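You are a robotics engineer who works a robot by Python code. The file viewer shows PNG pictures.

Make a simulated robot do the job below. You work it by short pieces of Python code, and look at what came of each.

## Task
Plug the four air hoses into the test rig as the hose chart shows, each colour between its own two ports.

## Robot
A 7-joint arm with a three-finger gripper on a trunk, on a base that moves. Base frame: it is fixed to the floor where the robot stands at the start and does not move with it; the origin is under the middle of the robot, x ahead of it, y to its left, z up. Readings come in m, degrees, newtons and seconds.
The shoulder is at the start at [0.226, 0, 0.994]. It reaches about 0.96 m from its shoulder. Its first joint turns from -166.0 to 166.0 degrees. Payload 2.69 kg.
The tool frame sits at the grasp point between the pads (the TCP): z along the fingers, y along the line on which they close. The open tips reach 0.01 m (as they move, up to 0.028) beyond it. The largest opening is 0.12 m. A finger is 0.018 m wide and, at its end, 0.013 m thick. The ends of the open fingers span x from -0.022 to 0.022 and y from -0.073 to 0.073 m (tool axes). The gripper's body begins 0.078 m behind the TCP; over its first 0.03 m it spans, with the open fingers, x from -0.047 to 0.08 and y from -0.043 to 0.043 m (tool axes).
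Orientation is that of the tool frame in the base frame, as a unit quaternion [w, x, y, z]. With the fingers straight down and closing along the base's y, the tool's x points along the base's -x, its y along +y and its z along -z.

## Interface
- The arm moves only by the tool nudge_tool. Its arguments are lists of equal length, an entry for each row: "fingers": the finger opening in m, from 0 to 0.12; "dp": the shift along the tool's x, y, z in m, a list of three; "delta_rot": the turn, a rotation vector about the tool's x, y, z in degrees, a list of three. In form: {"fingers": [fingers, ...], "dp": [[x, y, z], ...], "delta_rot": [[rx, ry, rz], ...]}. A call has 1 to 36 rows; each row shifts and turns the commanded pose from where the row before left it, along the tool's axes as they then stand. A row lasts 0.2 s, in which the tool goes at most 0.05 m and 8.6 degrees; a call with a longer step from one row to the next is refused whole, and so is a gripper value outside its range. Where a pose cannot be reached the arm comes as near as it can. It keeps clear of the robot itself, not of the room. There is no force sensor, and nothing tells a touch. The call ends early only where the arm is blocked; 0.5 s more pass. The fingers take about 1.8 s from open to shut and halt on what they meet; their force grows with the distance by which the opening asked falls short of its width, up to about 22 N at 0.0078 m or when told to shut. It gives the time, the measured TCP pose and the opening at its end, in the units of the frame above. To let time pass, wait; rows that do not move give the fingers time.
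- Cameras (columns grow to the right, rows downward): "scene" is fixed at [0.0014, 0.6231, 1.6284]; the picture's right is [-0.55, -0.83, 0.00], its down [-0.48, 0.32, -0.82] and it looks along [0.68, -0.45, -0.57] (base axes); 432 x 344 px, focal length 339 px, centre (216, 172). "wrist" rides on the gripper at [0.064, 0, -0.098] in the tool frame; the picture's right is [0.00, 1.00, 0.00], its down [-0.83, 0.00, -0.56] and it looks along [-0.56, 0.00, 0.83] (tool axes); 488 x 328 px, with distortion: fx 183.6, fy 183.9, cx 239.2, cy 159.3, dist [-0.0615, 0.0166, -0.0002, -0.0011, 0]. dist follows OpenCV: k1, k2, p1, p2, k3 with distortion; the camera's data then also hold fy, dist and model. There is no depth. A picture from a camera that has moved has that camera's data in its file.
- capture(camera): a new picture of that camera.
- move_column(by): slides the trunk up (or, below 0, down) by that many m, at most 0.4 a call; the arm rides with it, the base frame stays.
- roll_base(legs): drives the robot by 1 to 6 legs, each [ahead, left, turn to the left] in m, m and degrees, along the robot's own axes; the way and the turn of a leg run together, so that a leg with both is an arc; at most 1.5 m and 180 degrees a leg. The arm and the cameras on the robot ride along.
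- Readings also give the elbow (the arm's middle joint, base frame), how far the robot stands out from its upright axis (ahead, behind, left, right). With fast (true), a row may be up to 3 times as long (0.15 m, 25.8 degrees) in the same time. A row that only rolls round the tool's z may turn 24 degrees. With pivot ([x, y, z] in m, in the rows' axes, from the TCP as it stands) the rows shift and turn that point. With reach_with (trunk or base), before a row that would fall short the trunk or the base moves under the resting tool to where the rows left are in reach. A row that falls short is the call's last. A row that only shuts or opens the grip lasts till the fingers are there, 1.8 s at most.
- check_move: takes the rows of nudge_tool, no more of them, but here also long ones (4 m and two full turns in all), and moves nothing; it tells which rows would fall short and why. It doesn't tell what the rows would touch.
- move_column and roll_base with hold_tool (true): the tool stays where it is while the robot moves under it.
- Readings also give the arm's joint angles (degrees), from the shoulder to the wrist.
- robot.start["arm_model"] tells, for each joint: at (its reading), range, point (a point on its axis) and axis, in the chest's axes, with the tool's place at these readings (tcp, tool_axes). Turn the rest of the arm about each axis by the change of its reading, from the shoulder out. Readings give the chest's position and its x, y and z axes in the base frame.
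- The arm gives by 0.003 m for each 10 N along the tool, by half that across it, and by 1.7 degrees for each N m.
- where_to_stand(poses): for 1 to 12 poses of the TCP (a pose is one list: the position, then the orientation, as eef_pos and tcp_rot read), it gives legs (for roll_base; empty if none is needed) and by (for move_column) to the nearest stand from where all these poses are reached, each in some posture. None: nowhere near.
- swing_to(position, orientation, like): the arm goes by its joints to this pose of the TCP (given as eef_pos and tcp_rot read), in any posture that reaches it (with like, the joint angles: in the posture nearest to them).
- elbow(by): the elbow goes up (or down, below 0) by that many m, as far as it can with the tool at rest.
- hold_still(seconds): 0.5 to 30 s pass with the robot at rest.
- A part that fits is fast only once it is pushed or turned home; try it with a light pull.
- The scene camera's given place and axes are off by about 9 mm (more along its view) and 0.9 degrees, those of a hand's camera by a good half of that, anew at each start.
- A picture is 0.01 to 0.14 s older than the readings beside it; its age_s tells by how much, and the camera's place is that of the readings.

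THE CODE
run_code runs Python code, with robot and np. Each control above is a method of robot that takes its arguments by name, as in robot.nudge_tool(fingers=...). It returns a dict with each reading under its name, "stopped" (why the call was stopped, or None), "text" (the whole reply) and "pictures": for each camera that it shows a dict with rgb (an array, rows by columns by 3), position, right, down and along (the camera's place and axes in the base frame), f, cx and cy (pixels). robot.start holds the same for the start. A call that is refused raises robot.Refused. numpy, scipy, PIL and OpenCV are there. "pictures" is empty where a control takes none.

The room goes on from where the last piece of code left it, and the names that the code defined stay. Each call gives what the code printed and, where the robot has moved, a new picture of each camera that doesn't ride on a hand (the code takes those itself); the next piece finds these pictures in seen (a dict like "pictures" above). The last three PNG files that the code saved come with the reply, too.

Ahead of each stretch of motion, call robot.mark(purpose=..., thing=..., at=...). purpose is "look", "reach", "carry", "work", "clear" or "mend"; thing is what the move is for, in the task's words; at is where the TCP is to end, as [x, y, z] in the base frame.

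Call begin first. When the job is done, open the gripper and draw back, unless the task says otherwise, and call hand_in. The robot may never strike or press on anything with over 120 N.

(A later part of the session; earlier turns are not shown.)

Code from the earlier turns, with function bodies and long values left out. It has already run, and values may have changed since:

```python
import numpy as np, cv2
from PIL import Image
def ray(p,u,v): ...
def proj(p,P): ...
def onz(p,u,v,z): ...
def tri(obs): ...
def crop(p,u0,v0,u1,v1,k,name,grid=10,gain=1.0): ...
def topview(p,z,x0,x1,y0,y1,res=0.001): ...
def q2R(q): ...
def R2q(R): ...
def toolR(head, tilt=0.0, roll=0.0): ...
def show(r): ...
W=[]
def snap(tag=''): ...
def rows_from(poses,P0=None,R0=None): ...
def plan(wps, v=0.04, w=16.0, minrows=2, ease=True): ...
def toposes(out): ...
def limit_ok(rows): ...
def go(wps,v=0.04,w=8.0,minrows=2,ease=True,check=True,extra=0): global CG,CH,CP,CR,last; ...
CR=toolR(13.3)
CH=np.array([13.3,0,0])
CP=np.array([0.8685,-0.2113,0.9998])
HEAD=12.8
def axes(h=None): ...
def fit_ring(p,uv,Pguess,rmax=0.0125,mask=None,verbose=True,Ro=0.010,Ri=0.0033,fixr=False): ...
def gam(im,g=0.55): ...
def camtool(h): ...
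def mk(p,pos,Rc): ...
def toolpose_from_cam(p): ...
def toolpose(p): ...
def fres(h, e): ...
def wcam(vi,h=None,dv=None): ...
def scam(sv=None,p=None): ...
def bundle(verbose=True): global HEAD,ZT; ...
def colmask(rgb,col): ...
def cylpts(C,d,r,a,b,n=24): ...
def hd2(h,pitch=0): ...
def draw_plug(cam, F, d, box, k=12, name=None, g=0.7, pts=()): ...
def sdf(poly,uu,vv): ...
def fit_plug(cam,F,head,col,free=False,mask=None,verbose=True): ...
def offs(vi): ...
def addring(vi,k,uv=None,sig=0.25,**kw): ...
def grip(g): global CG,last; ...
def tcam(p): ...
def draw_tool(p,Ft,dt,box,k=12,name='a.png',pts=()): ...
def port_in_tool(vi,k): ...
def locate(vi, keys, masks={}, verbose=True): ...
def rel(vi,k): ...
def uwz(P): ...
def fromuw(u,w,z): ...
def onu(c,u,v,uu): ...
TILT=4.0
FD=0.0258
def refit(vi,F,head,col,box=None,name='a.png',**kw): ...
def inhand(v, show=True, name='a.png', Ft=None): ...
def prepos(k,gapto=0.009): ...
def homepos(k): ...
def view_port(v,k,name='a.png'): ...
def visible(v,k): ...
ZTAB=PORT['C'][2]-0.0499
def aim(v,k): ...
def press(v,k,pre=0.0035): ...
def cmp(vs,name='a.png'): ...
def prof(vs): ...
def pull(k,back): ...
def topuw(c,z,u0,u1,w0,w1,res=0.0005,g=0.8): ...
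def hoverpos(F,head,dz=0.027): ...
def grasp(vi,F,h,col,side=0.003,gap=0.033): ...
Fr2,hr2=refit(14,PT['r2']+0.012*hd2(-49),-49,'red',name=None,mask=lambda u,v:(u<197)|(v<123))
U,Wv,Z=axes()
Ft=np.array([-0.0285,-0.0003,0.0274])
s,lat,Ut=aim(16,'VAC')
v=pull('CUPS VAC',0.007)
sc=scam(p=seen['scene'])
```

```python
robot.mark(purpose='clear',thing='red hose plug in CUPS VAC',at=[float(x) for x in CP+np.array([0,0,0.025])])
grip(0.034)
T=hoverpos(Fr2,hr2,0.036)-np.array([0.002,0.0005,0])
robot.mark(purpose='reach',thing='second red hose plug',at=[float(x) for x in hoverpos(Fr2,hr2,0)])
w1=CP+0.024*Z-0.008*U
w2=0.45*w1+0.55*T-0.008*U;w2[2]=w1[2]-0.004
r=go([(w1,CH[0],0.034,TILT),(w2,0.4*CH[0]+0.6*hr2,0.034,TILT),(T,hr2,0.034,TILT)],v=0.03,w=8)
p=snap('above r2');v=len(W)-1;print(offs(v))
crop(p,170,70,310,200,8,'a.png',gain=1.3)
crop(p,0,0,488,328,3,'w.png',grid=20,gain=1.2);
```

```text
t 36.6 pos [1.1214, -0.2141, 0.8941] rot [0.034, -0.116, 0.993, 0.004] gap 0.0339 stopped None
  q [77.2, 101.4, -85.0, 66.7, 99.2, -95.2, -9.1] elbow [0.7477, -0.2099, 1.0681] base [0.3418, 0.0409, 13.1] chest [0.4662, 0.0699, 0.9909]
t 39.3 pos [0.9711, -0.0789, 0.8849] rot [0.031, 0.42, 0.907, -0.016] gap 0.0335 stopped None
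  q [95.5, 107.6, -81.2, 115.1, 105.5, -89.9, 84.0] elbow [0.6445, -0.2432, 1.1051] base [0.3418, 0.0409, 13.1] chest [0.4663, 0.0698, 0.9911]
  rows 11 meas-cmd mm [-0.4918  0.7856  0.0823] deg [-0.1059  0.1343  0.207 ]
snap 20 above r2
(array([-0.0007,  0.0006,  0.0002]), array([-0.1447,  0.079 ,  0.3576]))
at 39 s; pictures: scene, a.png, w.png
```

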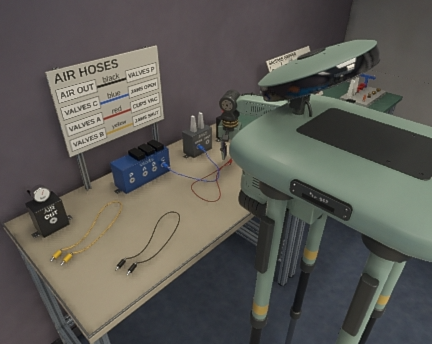

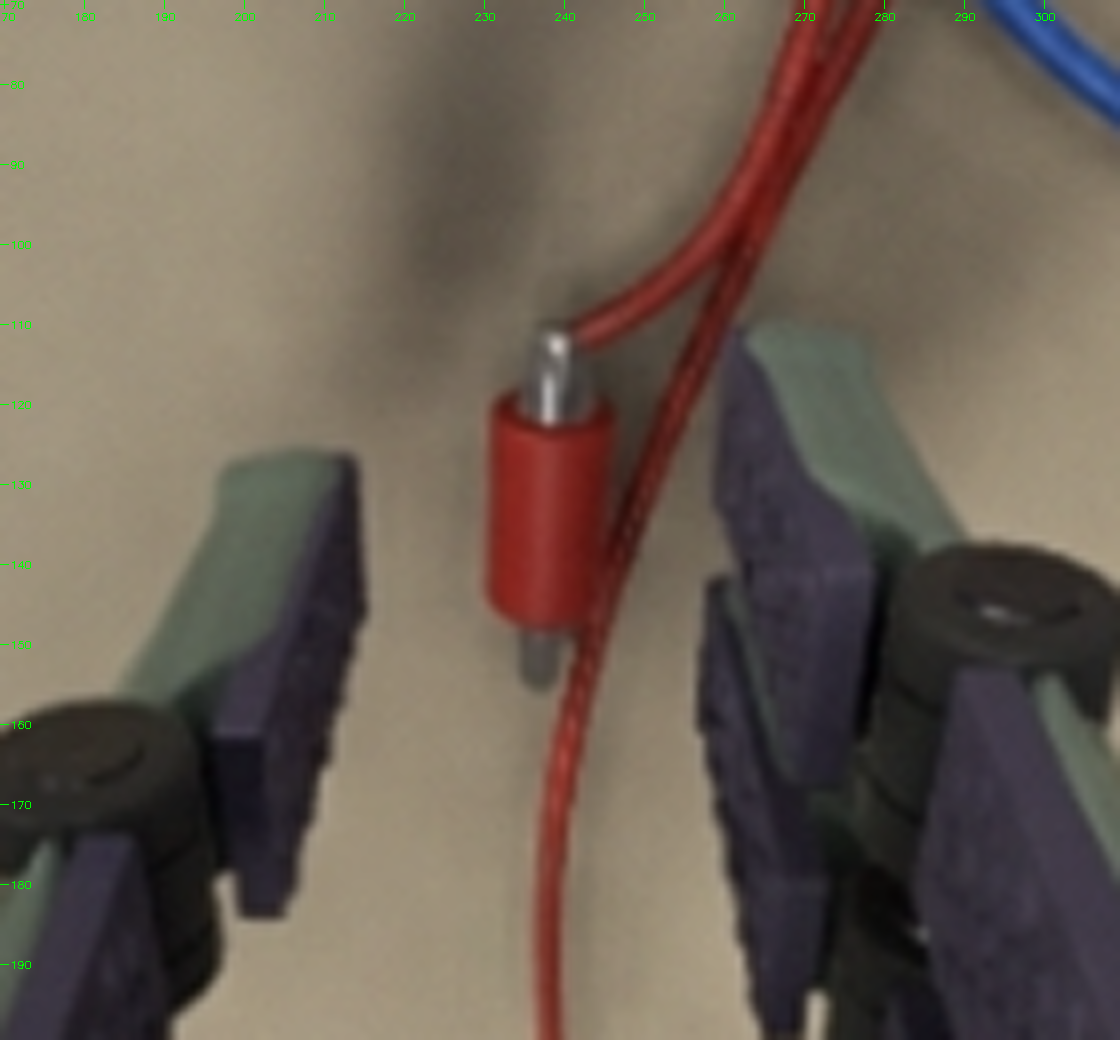

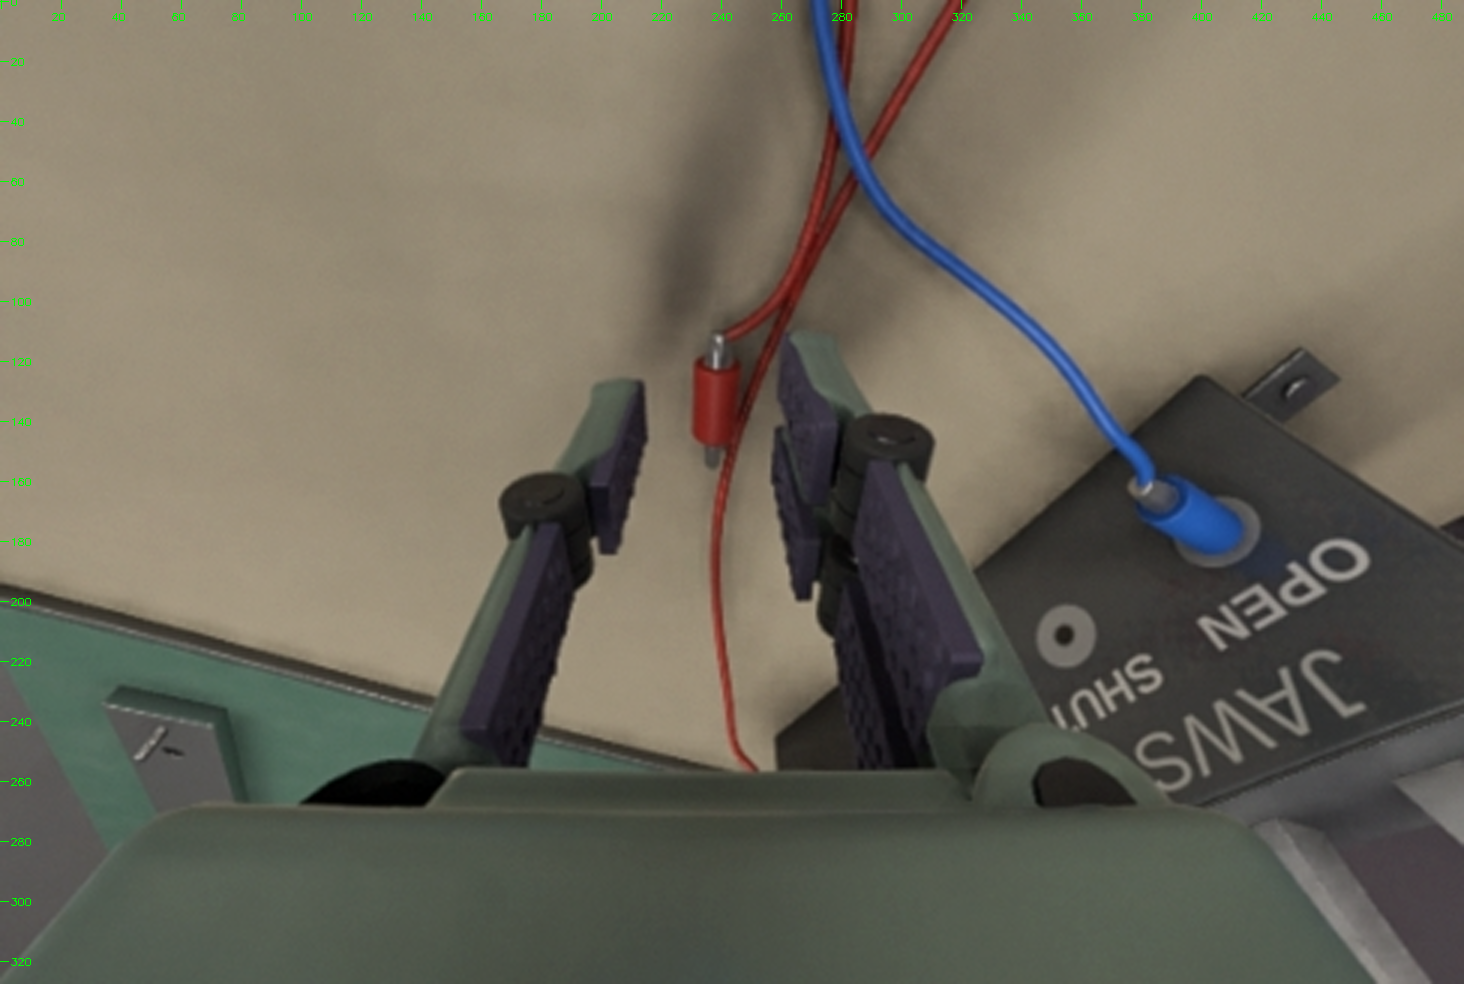

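```python
locate(20,['SHUT'])
F2,h2=refit(20,Fr2,hr2,'red',name='a.png',mask=lambda u,v:(u<243)|(v<131)&(u<248))
d2=hd2(h2);n2=hd2(h2+90);T0=F2-FD*d2
def centre_row(p,v,u0,u1):
    m=np.clip(p['rgb'][v,u0:u1,0].astype(float)-p['rgb'][v,u0:u1,1]-18,0,None);return (m*np.arange(u0,u1)).sum()/m.sum()
def centre_col(p,u,v0,v1):
    m=np.clip(p['rgb'][v0:v1,u,0].astype(float)-p['rgb'][v0:v1,u,1]-22,0,None);return (m*np.arange(v0,v1)).sum()/max(m.sum(),1e-6)
cur=[(u,centre_col(W[16],u,max(0,int(g-8)),int(g+9))) for u,g in [(260,91),(270,82),(280,75),(300,63),(320,53),(340,44),(360,37),(380,30),(400,24),(420,19),(440,15),(460,11),(480,7)]]
cur=np.array(cur);print(cur.round(1).tolist())
c16=wcam(16);c20=wcam(20)
for v,g in [(110,258),(120,254),(130,250),(140,246.5),(150,243.3),(160,241),(170,239),(180,238),(190,238),(200,238.5),(220,240.5)]:
    u=g if v in(140,150) else centre_row(W[20],v,int(g-4),int(g+5))
    best=None
    for z in np.arange(ZTAB,ZTAB+0.05,0.0005):
        P=onz(c20,u,v,z);q=proj(c16,P)[0];e=abs(np.interp(q[0],cur[:,0],cur[:,1])-q[1])
        if best is None or e<best[0]: best=(e,z,P,q)
    e,z,P,q=best;print(v,'ahead %.0f side %.1f height %.1f'%((P-T0)@d2*1e3,(P-T0)@n2*1e3,(z-ZTAB)*1e3),q.round(0),round(e,1))
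crop(W[16],380,0,488,50,12,'b.png',gain=1.4);
```

```text
ring [355.2 212.1] -> [354.38 211.29] R [11.22  3.68] rms 2.2
dv [ 0.49  0.23  0.75  0.01 -0.05  0.01] res [0.1 0.1]
plug F [ 0.9911 -0.1008  0.8258] head -50.8 [] rms 0.08
[[260.0, 90.0], [270.0, 81.9], [280.0, 75.2], [300.0, 63.3], [320.0, 53.5], [340.0, 45.0], [360.0, 37.4], [380.0, 30.6], [400.0, 24.7], [420.0, 19.5], [440.0, 14.9], [460.0, 8.1], [480.0, 4.8]]
110 ahead -11 side 17.8 height 6.0 [501.   5.] 0.1
120 ahead -3 side 14.3 height 11.0 [497.   5.] 0.1
130 ahead 4 side 10.6 height 16.0 [493.   5.] 0.2
140 ahead 12 side 7.7 height 22.0 [491.   5.] 0.1
150 ahead 18 side 5.0 height 28.5 [490.   5.] 0.1
160 ahead 24 side 3.0 height 36.0 [494.   5.] 0.3
170 ahead 28 side 1.6 height 44.5 [504.   5.] 0.3
180 ahead 35 side 1.0 height 50.0 [500.  10.] 5.6
190 ahead 102 side 2.5 height 0.0 [329.  59.] 9.2
200 ahead 122 side 3.4 height 0.0 [306.  70.] 9.9
220 ahead 167 side 8.1 height 1.5 [260.  97.] 7.2
at 39 s; pictures: a.png, b.png
```

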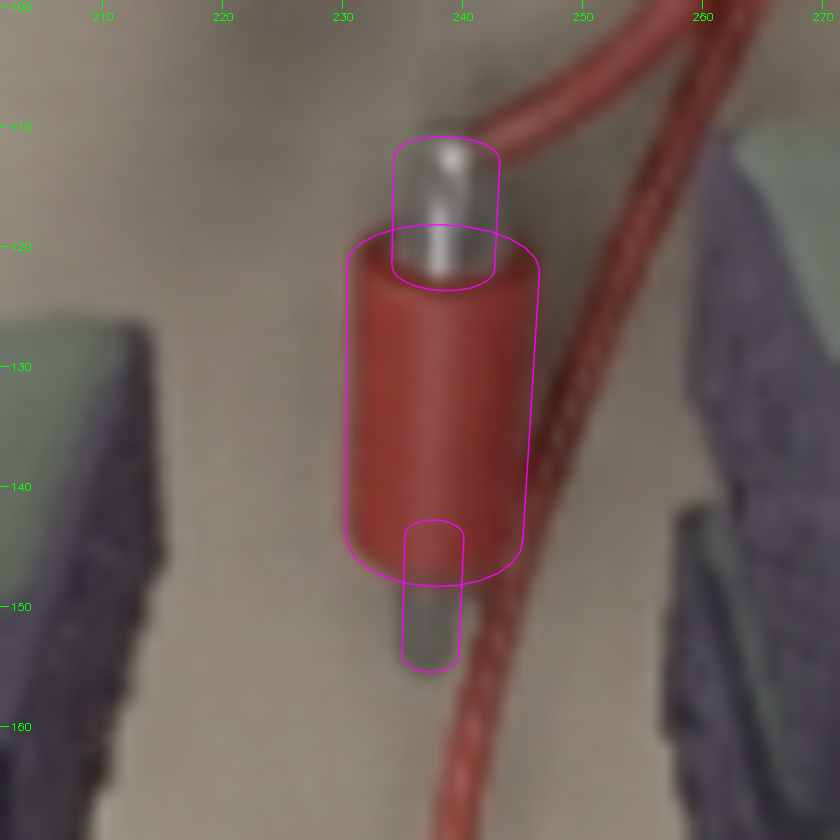

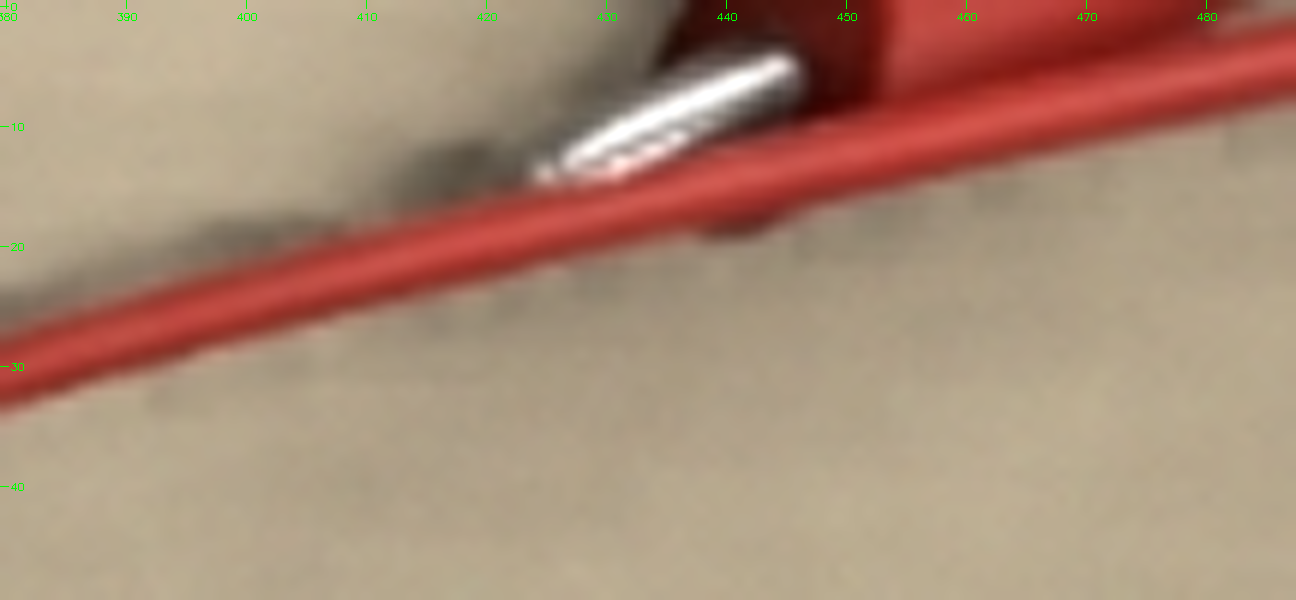

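```python
ims=[robot.capture(camera='wrist')['pictures']['wrist']['rgb'].astype(float) for _ in range(6)]
av=np.mean(ims,0)
a=crop(gam(av,0.6),226,112,262,172,18,None)
ims=[robot.capture(camera='scene')['pictures']['scene']['rgb'].astype(float) for _ in range(4)]
sv=np.mean(ims,0)
b=crop(gam(sv,0.7),205,140,245,185,24,None)
sc=scam()
for hgt,colr in [(0.002,(0,255,0)),(0.012,(0,255,255))]:
    for v,u in [(110,258),(120,254),(130,250),(140,246.5),(150,243.3),(160,241),(170,239)]:
        q=(proj(sc,onz(c20,u,v,ZTAB+hgt))[0]-[205,140]+0.5)*24;cv2.circle(b,(int(q[0]),int(q[1])),3,colr,-1)
q=(proj(sc,F2-0.0125*d2)[0]-[205,140]+0.5)*24;cv2.circle(b,(int(q[0]),int(q[1])),4,(255,255,255),-1)
Image.fromarray(np.hstack([a,b])).save('a.png')
for v in list(range(104,132,6))+list(range(156,250,8)):
    g=np.interp(v,[100,110,120,130,150,160,170,180,200,220,245],[262,258,254,250,243.3,241,239,238,238.5,240.5,244.5]);u0=int(g-4.5)
    row=av[v,u0:u0+11];m=row[:,1]/row[:,0];bg=0.92;fg=m.min()
    G=row[:,1];w=((np.maximum(G[0],G[-1])-G)/(np.maximum(G[0],G[-1])-G.min())).clip(0,1).sum()
    P=onz(c20,g,v,ZTAB+0.002);z=(P-c20['position'])@c20['along'];print(v,'width px %.2f'%w,'mm if on table %.2f'%(w*z/183.6*1e3))
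```

```text
104 width px 7.57 mm if on table 6.85
110 width px 4.92 mm if on table 4.55
116 width px 4.45 mm if on table 4.20
122 width px 6.01 mm if on table 5.80
128 width px 6.49 mm if on table 6.41
156 width px 4.48 mm if on table 4.95
164 width px 4.46 mm if on table 5.10
172 width px 4.26 mm if on table 5.04
180 width px 4.16 mm if on table 5.11
188 width px 4.10 mm if on table 5.23
196 width px 4.00 mm if on table 5.31
204 width px 3.78 mm if on table 5.23
212 width px 3.57 mm if on table 5.16
220 width px 3.39 mm if on table 5.12
228 width px 3.27 mm if on table 5.20
236 width px 3.40 mm if on table 5.68
244 width px 2.99 mm if on table 5.28
at 39 s; pictures: a.png
```

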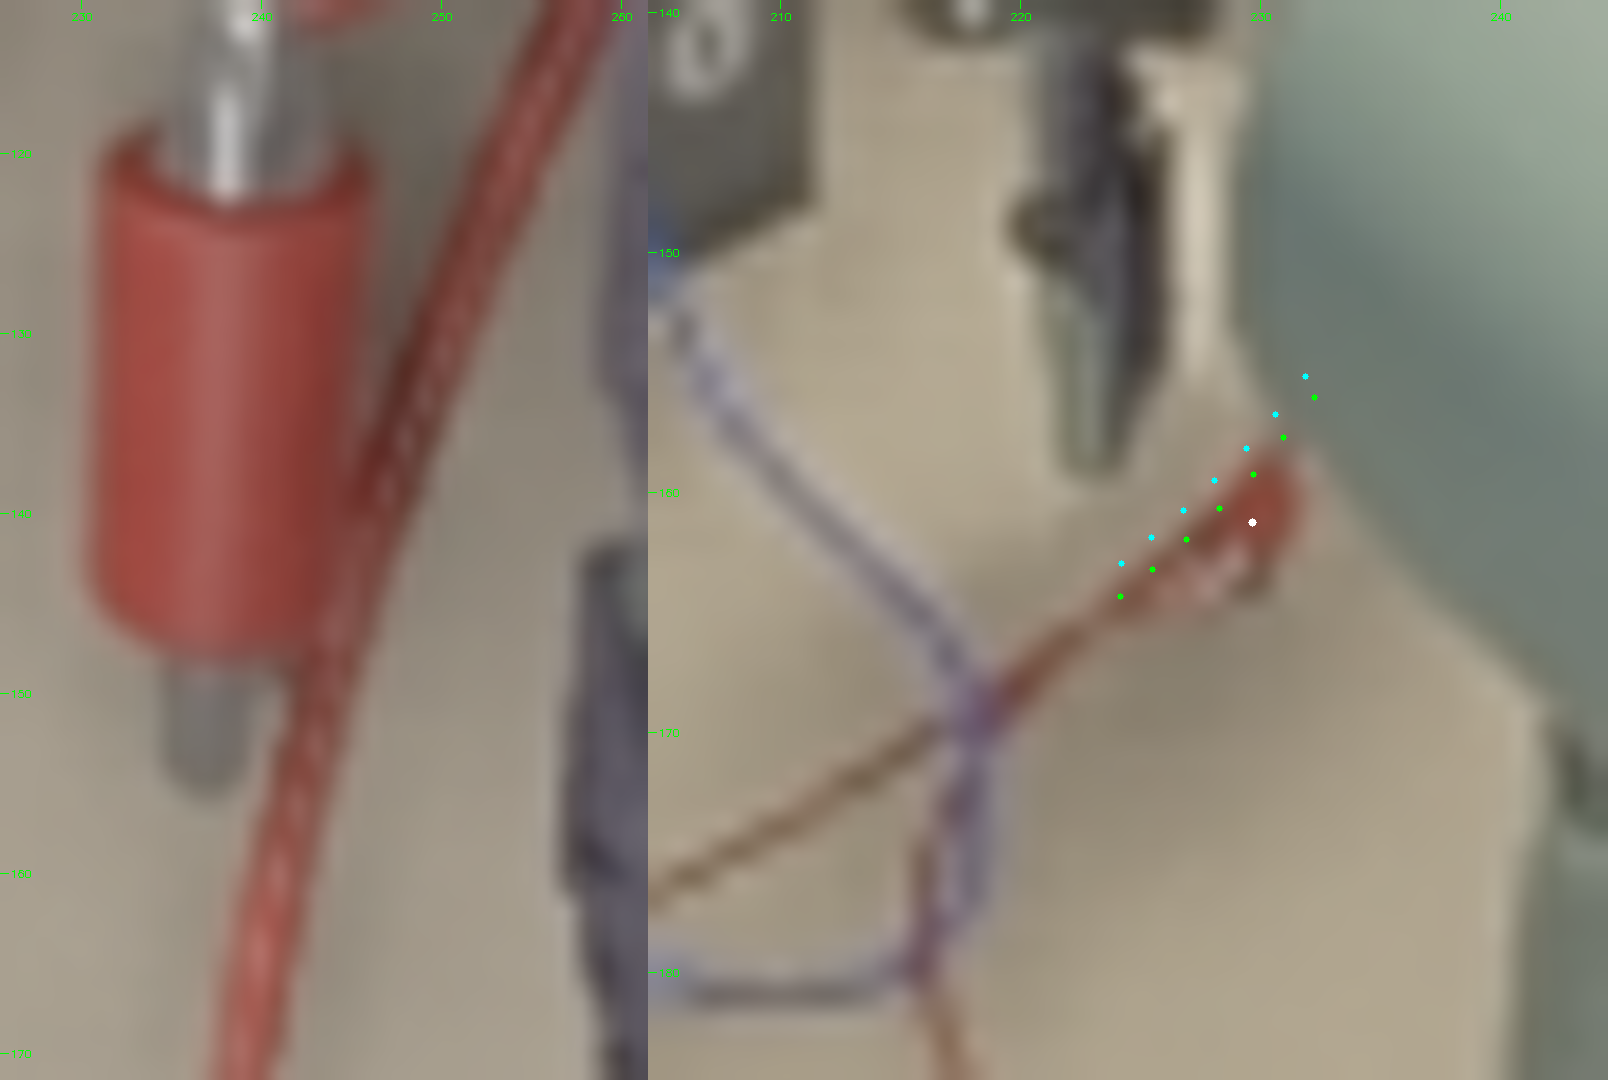

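```python
TILT=0.0;FD=0.0245;GZ=0.0277+0.0032
o,a=offs(20);print(o,a)
T=F2-FD*d2-0.0005*n2;T[2]=ZTAB+GZ;T=T-o
w1=T+0.016*Z
r=go([(w1,h2-a[2],0.021,0.0),(T,h2-a[2],0.020,0.0)],v=0.012,extra=1)
p=snap('down r2');v=len(W)-1;locate(v,['SHUT']);print(offs(v),wcam(v)['P'][2]-ZTAB-0.0277)
Ft,dt=inhand(v)
crop(p,170,70,310,200,8,'b.png',gain=1.3);
```

```text
[-0.0002  0.0008  0.0009] [-0.1383  0.0317  0.3676]
t 41.1 pos [0.9759, -0.0815, 0.8511] rot [0.0, 0.432, 0.902, 0.003] gap 0.0197 stopped None
  q [94.2, 103.6, -84.8, 112.6, 104.8, -89.2, 83.4] elbow [0.6547, -0.2466, 1.0829] base [0.3419, 0.0409, 13.1] chest [0.4642, 0.0702, 0.9928]
  rows 6 meas-cmd mm [0.4746 1.4316 2.7976] deg [ 0.3101 -0.1483 -0.0483]
snap 21 down r2
ring [380.1 241.7] -> [380.37 241.3 ] R [11.15  3.69] rms 6.9
dv [ 0.03 -0.33  0.18  0.   -0.01 -0.02] res [-0.  0.]
(array([0.0008, 0.0011, 0.0036]), array([ 0.2737, -0.178 ,  0.1276])) 0.005880572394373399
at 41 s; pictures: scene, a.png, b.png
```

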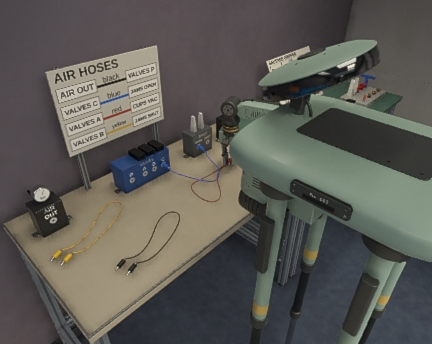

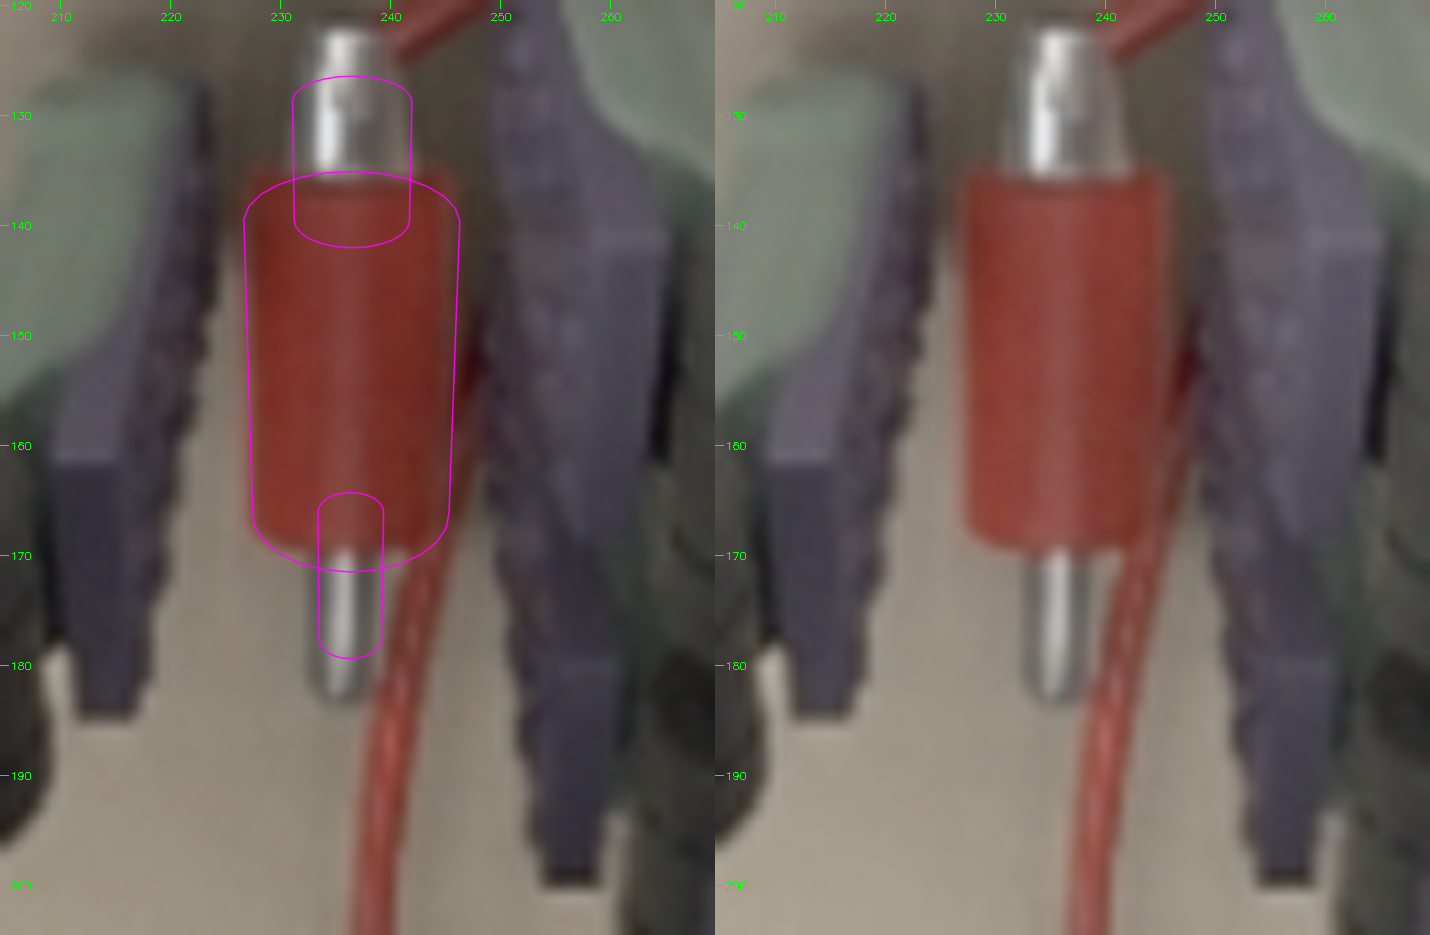

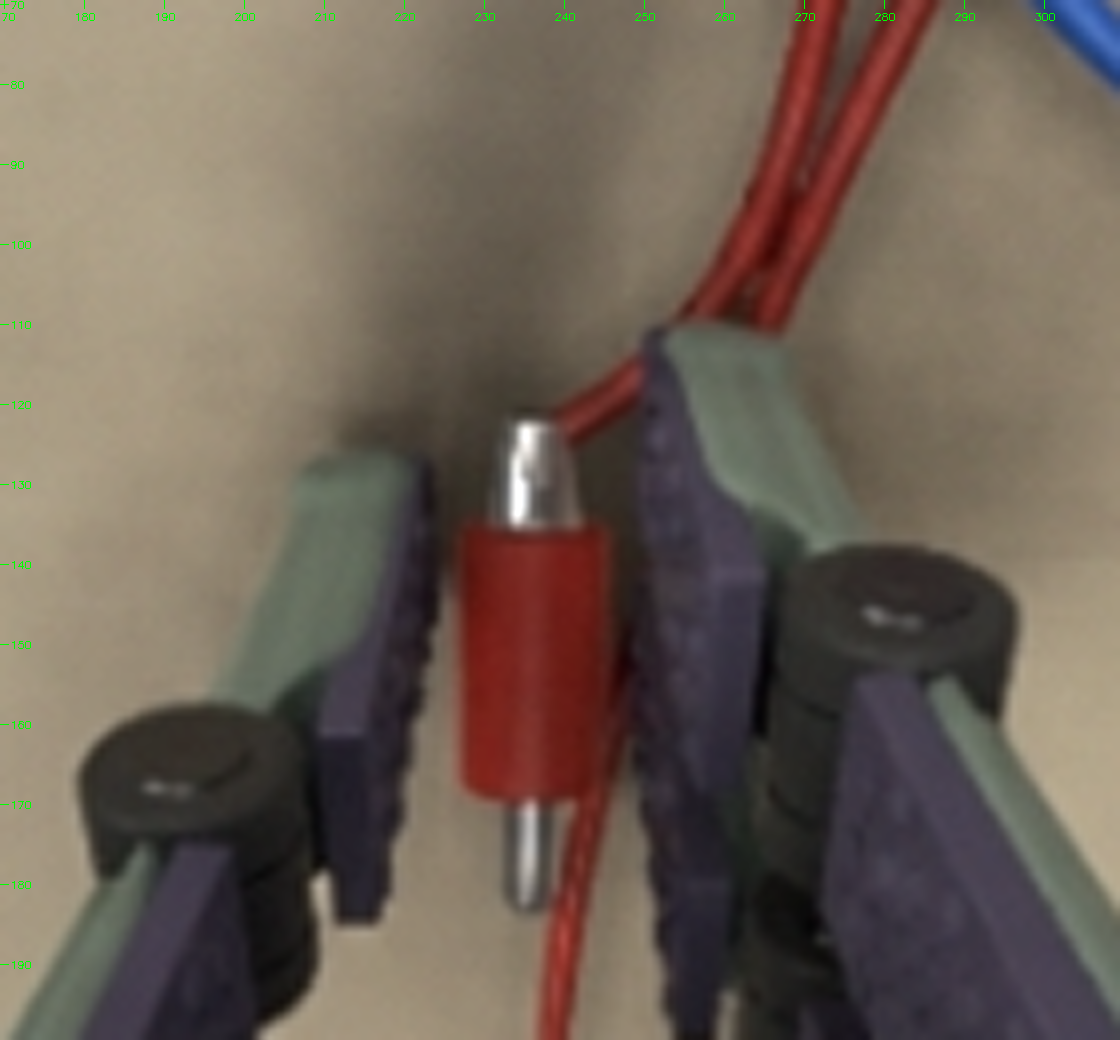

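```python
robot.mark(purpose='mend',thing='second red hose plug, let it lie flat and take it from the sides',at=[float(x) for x in CP])
TILT=4.0;FD=0.0250;GZ=0.0295+0.001
r=go([(CP+0.010*Z,CH[0],0.022,1.0),(CP+0.013*Z-0.0005*d2,CH[0],0.056,TILT)],v=0.012,extra=2)
p=snap('reopened r2');v=len(W)-1;locate(v,['SHUT']);print(offs(v),wcam(v)['P'][2]-ZTAB-0.0295)
F2,h2=refit(v,F2,h2,'red',name='a.png',mask=lambda u,v:(u<243)|(v<140)&(u<248))
crop(p,170,70,310,200,8,'b.png',gain=1.3);
```

```text
t 42.6 pos [0.9752, -0.0834, 0.8631] rot [0.031, 0.432, 0.901, -0.014] gap 0.0565 stopped None
  q [95.0, 105.4, -83.4, 115.2, 102.8, -89.0, 85.5] elbow [0.6468, -0.2444, 1.0926] base [0.3418, 0.0409, 13.1] chest [0.4646, 0.0701, 0.9927]
  rows 7 meas-cmd mm [ 0.0909 -0.8557  1.7976] deg [ 0.1351 -0.0058 -0.0947]
snap 22 reopened r2
ring [371.2 225.8] -> [371.09 226.46] R [11.18  3.7 ] rms 2.8
dv [-0.11  0.37 -0.39 -0.    0.02  0.02] res [ 0.  -0.1]
(array([-0.0002,  0.0004,  0.0015]), array([0.1445, 0.084 , 0.0806])) 0.014967760608989494
plug F [ 0.9943 -0.0994  0.8258] head -49.9 [] rms 0.05
at 43 s; pictures: scene, a.png, b.png
```

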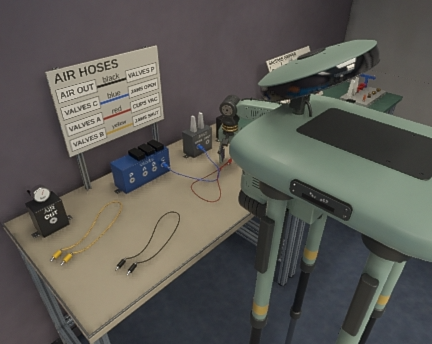

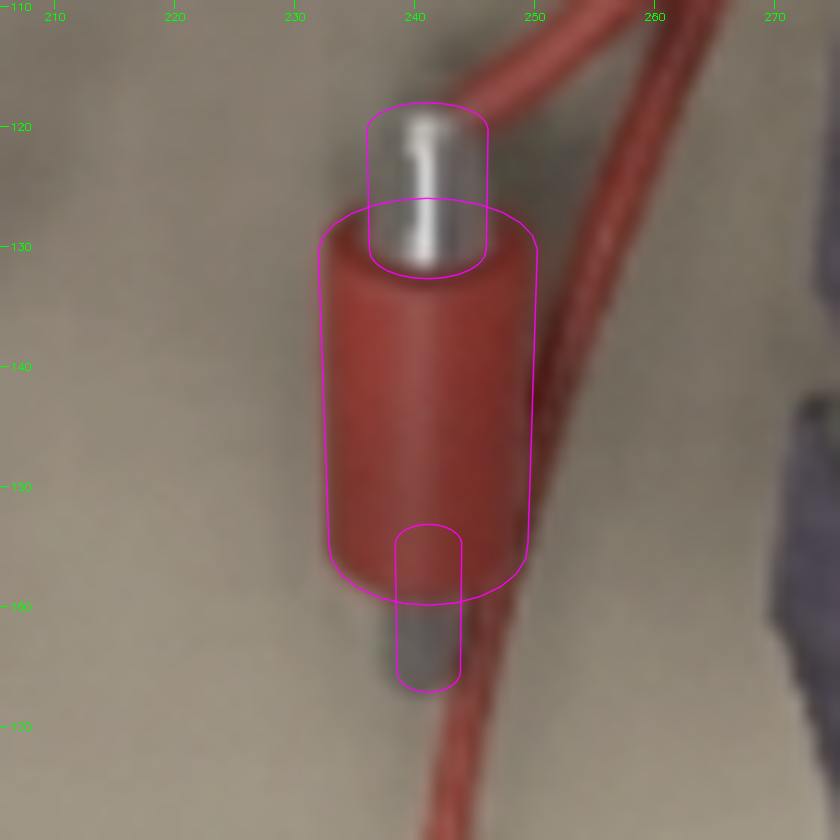

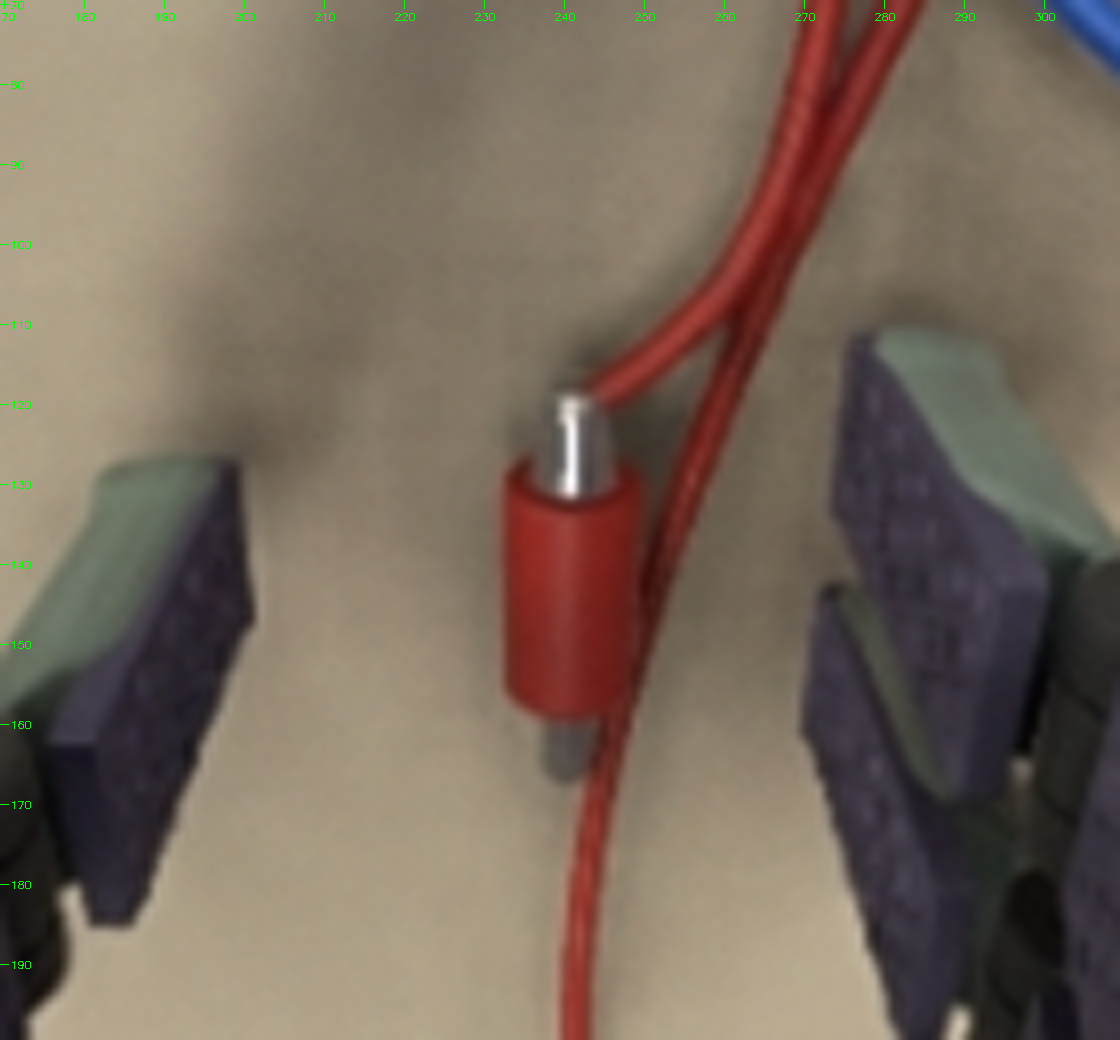

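```python
o,a=offs(22)
F2=F2-0.0004*hd2(h2+90);h2=h2-0.6
T=F2-0.0245*hd2(h2);T[2]=ZTAB+GZ+0.0005;T=T-o
r=go([(T,h2-a[2],0.052,TILT)],v=0.01)
r=grip(0.0)
p=snap('gripped r2');v=len(W)-1;locate(v,['SHUT']);print(offs(v),wcam(v)['P'][2]-ZTAB-0.0295)
Ft,dt=inhand(v)
crop(p,170,70,310,200,8,'b.png',gain=1.3);
```

```text
t 43.5 pos [0.9786, -0.081, 0.85] rot [0.031, 0.426, 0.904, -0.014] gap 0.0524 stopped None
  q [94.2, 104.3, -84.9, 115.2, 101.2, -88.2, 85.4] elbow [0.6536, -0.2457, 1.085] base [0.3418, 0.0409, 13.1] chest [0.4646, 0.0701, 0.9927]
  rows 3 meas-cmd mm [0.0377 0.1353 2.1654] deg [0.1186 0.016  0.1422]
t 44.7 pos [0.9789, -0.0792, 0.8499] rot [0.032, 0.427, 0.903, -0.013] gap 0.0146 stopped None
  q [94.3, 104.2, -84.8, 115.4, 101.2, -88.1, 85.6] elbow [0.6508, -0.245, 1.0833] base [0.3418, 0.0409, 13.1] chest [0.4646, 0.0702, 0.9927]
snap 23 gripped r2
ring [373.1 239.7] -> [373.6  240.28] R [11.14  3.73] rms 7.2
dv [-0.2  -0.04 -0.46 -0.    0.02 -0.  ] res [-0. -0.]
(array([-0.0004,  0.0011,  0.0017]), array([ 0.1685, -0.0267,  0.1396])) 0.0017278497067781673
at 45 s; pictures: scene, a.png, b.png
```

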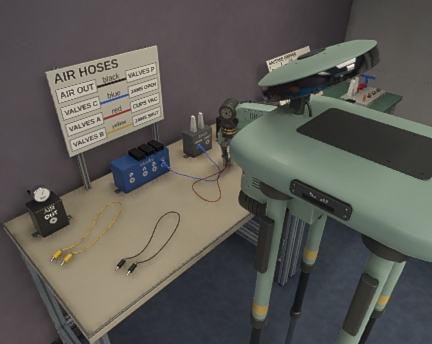

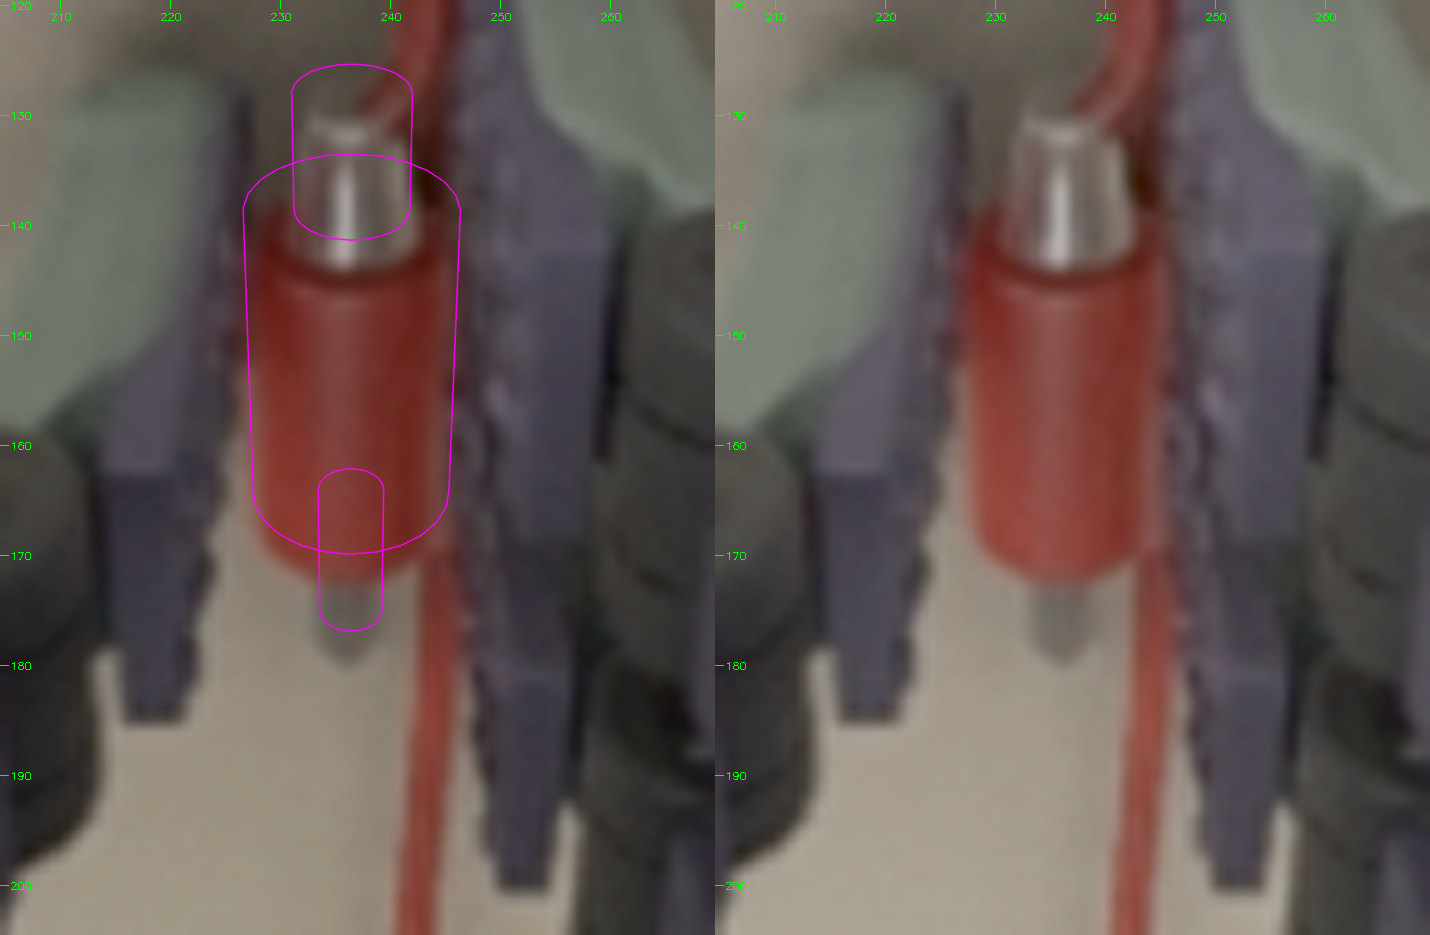

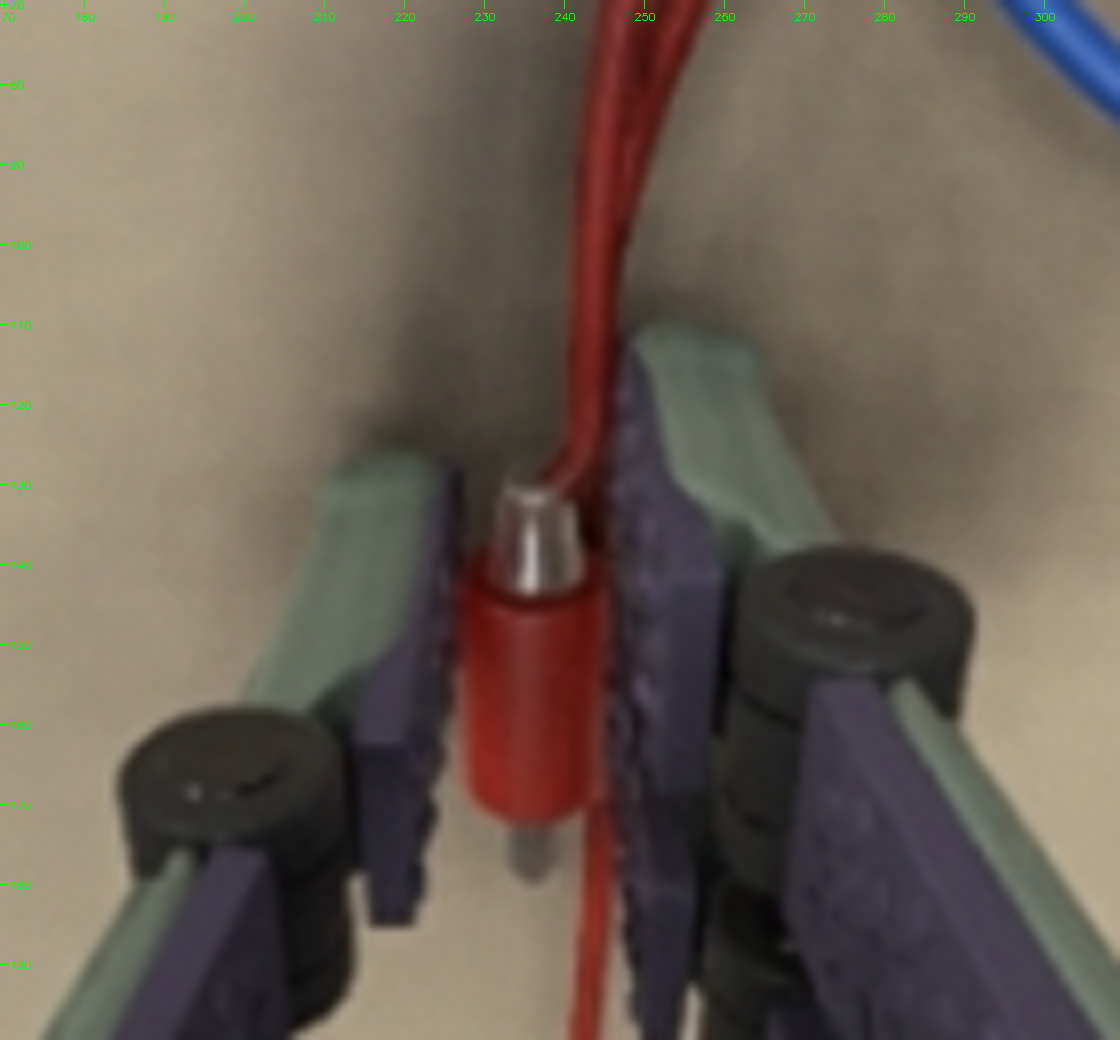

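```python
Ft=np.array([-0.0268,-0.0003,0.0258])
robot.mark(purpose='carry',thing='red hose plug to VALVES A',at=homepos('A'))
print(uwz(CP))
r=go([(CP+0.022*Z-0.003*U,CH[0],0.0,TILT),(fromuw(0.895,-0.285,0.915),CH[0]+14,0.0,TILT)],v=0.022)
p=snap('lifted r2');v=len(W)-1
crop(p,0,0,488,328,3,'w.png',grid=20,gain=1.2);
```

```text
[ 0.9338 -0.3036  0.8478]
t 46.4 pos [0.9369, -0.0717, 0.9157] rot [0.033, 0.313, 0.949, -0.011] gap 0.0146 stopped None
  q [100.2, 107.2, -74.2, 119.5, 109.0, -93.4, 72.2] elbow [0.6171, -0.248, 1.1078] base [0.3418, 0.0409, 13.1] chest [0.4646, 0.0701, 0.9926]
  rows 6 meas-cmd mm [0.3794 0.266  0.7   ] deg [-0.0026  0.0177  0.0955]
snap 24 lifted r2
at 46 s; pictures: scene, w.png
```

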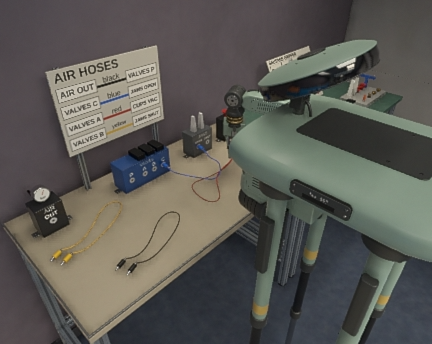

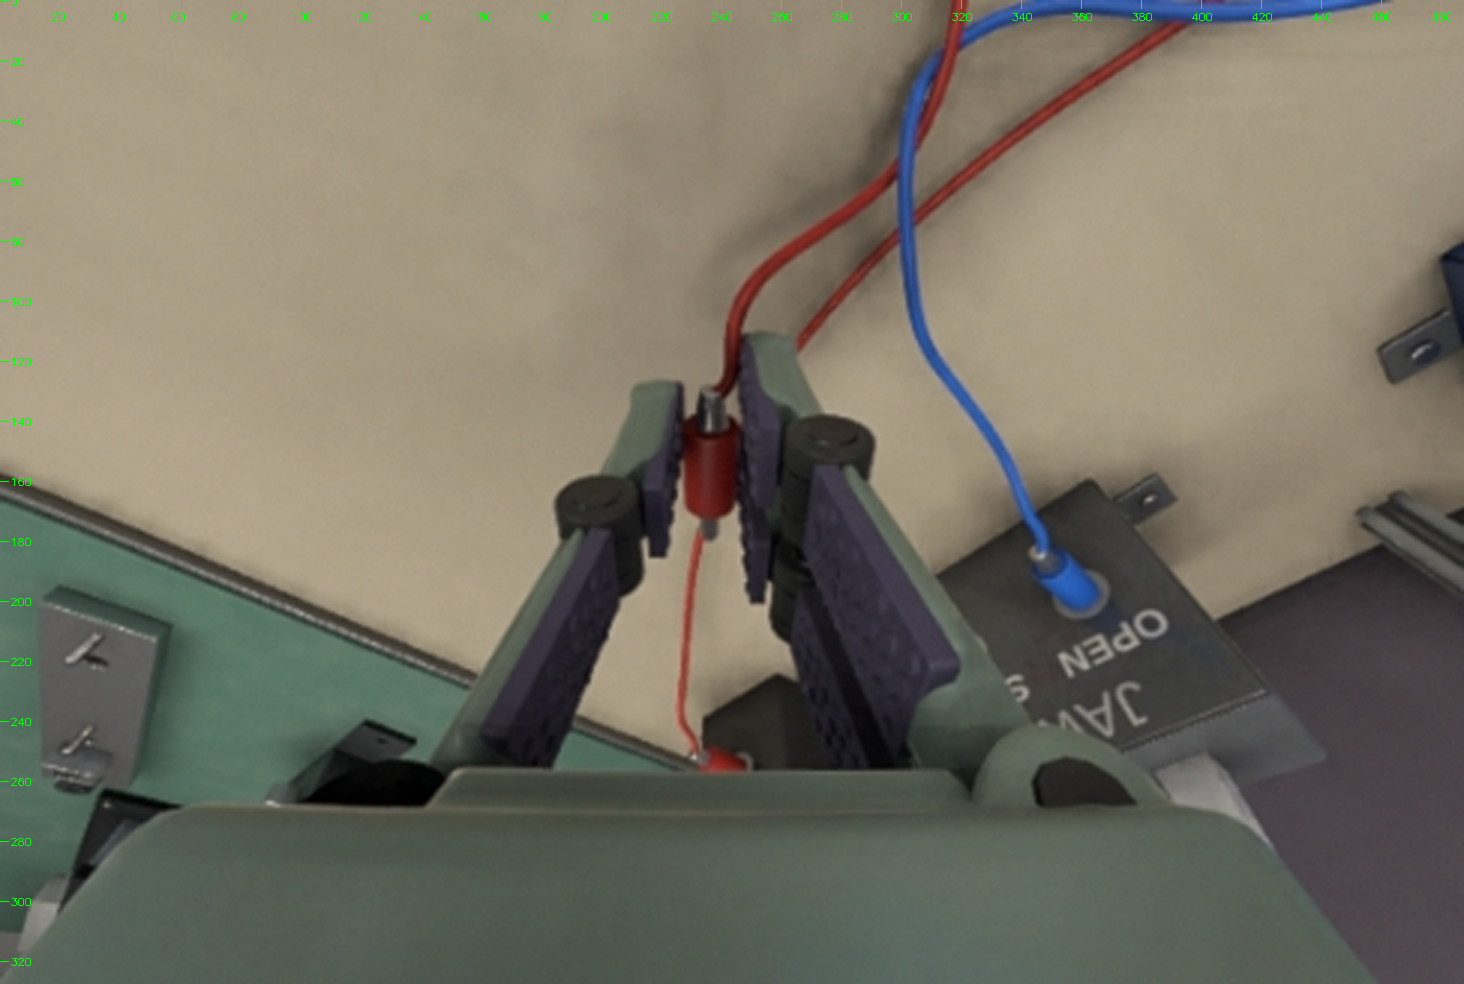

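```python
r=go([(fromuw(0.852,-0.21,0.93),-14,0.0,TILT),(fromuw(0.865,-0.10,0.925),6,0.0,TILT),(fromuw(0.945,-0.015,0.905),HEAD,0.0,TILT)],v=0.028)
p=snap('toward A');v=len(W)-1
crop(p,0,0,488,328,3,'w.png',grid=20,gain=1.2);
s_=robot.capture(camera='scene')['pictures']['scene']
crop(gam(s_['rgb'],0.7),130,125,250,225,10,'b.png');
```

```text
t 49.7 pos [0.9224, 0.2047, 0.9056] rot [0.035, -0.113, 0.993, 0.006] gap 0.0146 stopped None
  q [63.6, 108.3, -74.1, 126.2, 110.4, -89.6, 65.8] elbow [0.8054, -0.1489, 1.1133] base [0.3418, 0.0409, 13.1] chest [0.4657, 0.0694, 0.9939]
  rows 14 meas-cmd mm [-0.8139  2.3981  0.6   ] deg [ 0.2379 -0.0096 -0.2768]
snap 25 toward A
at 50 s; pictures: scene, w.png, b.png
```

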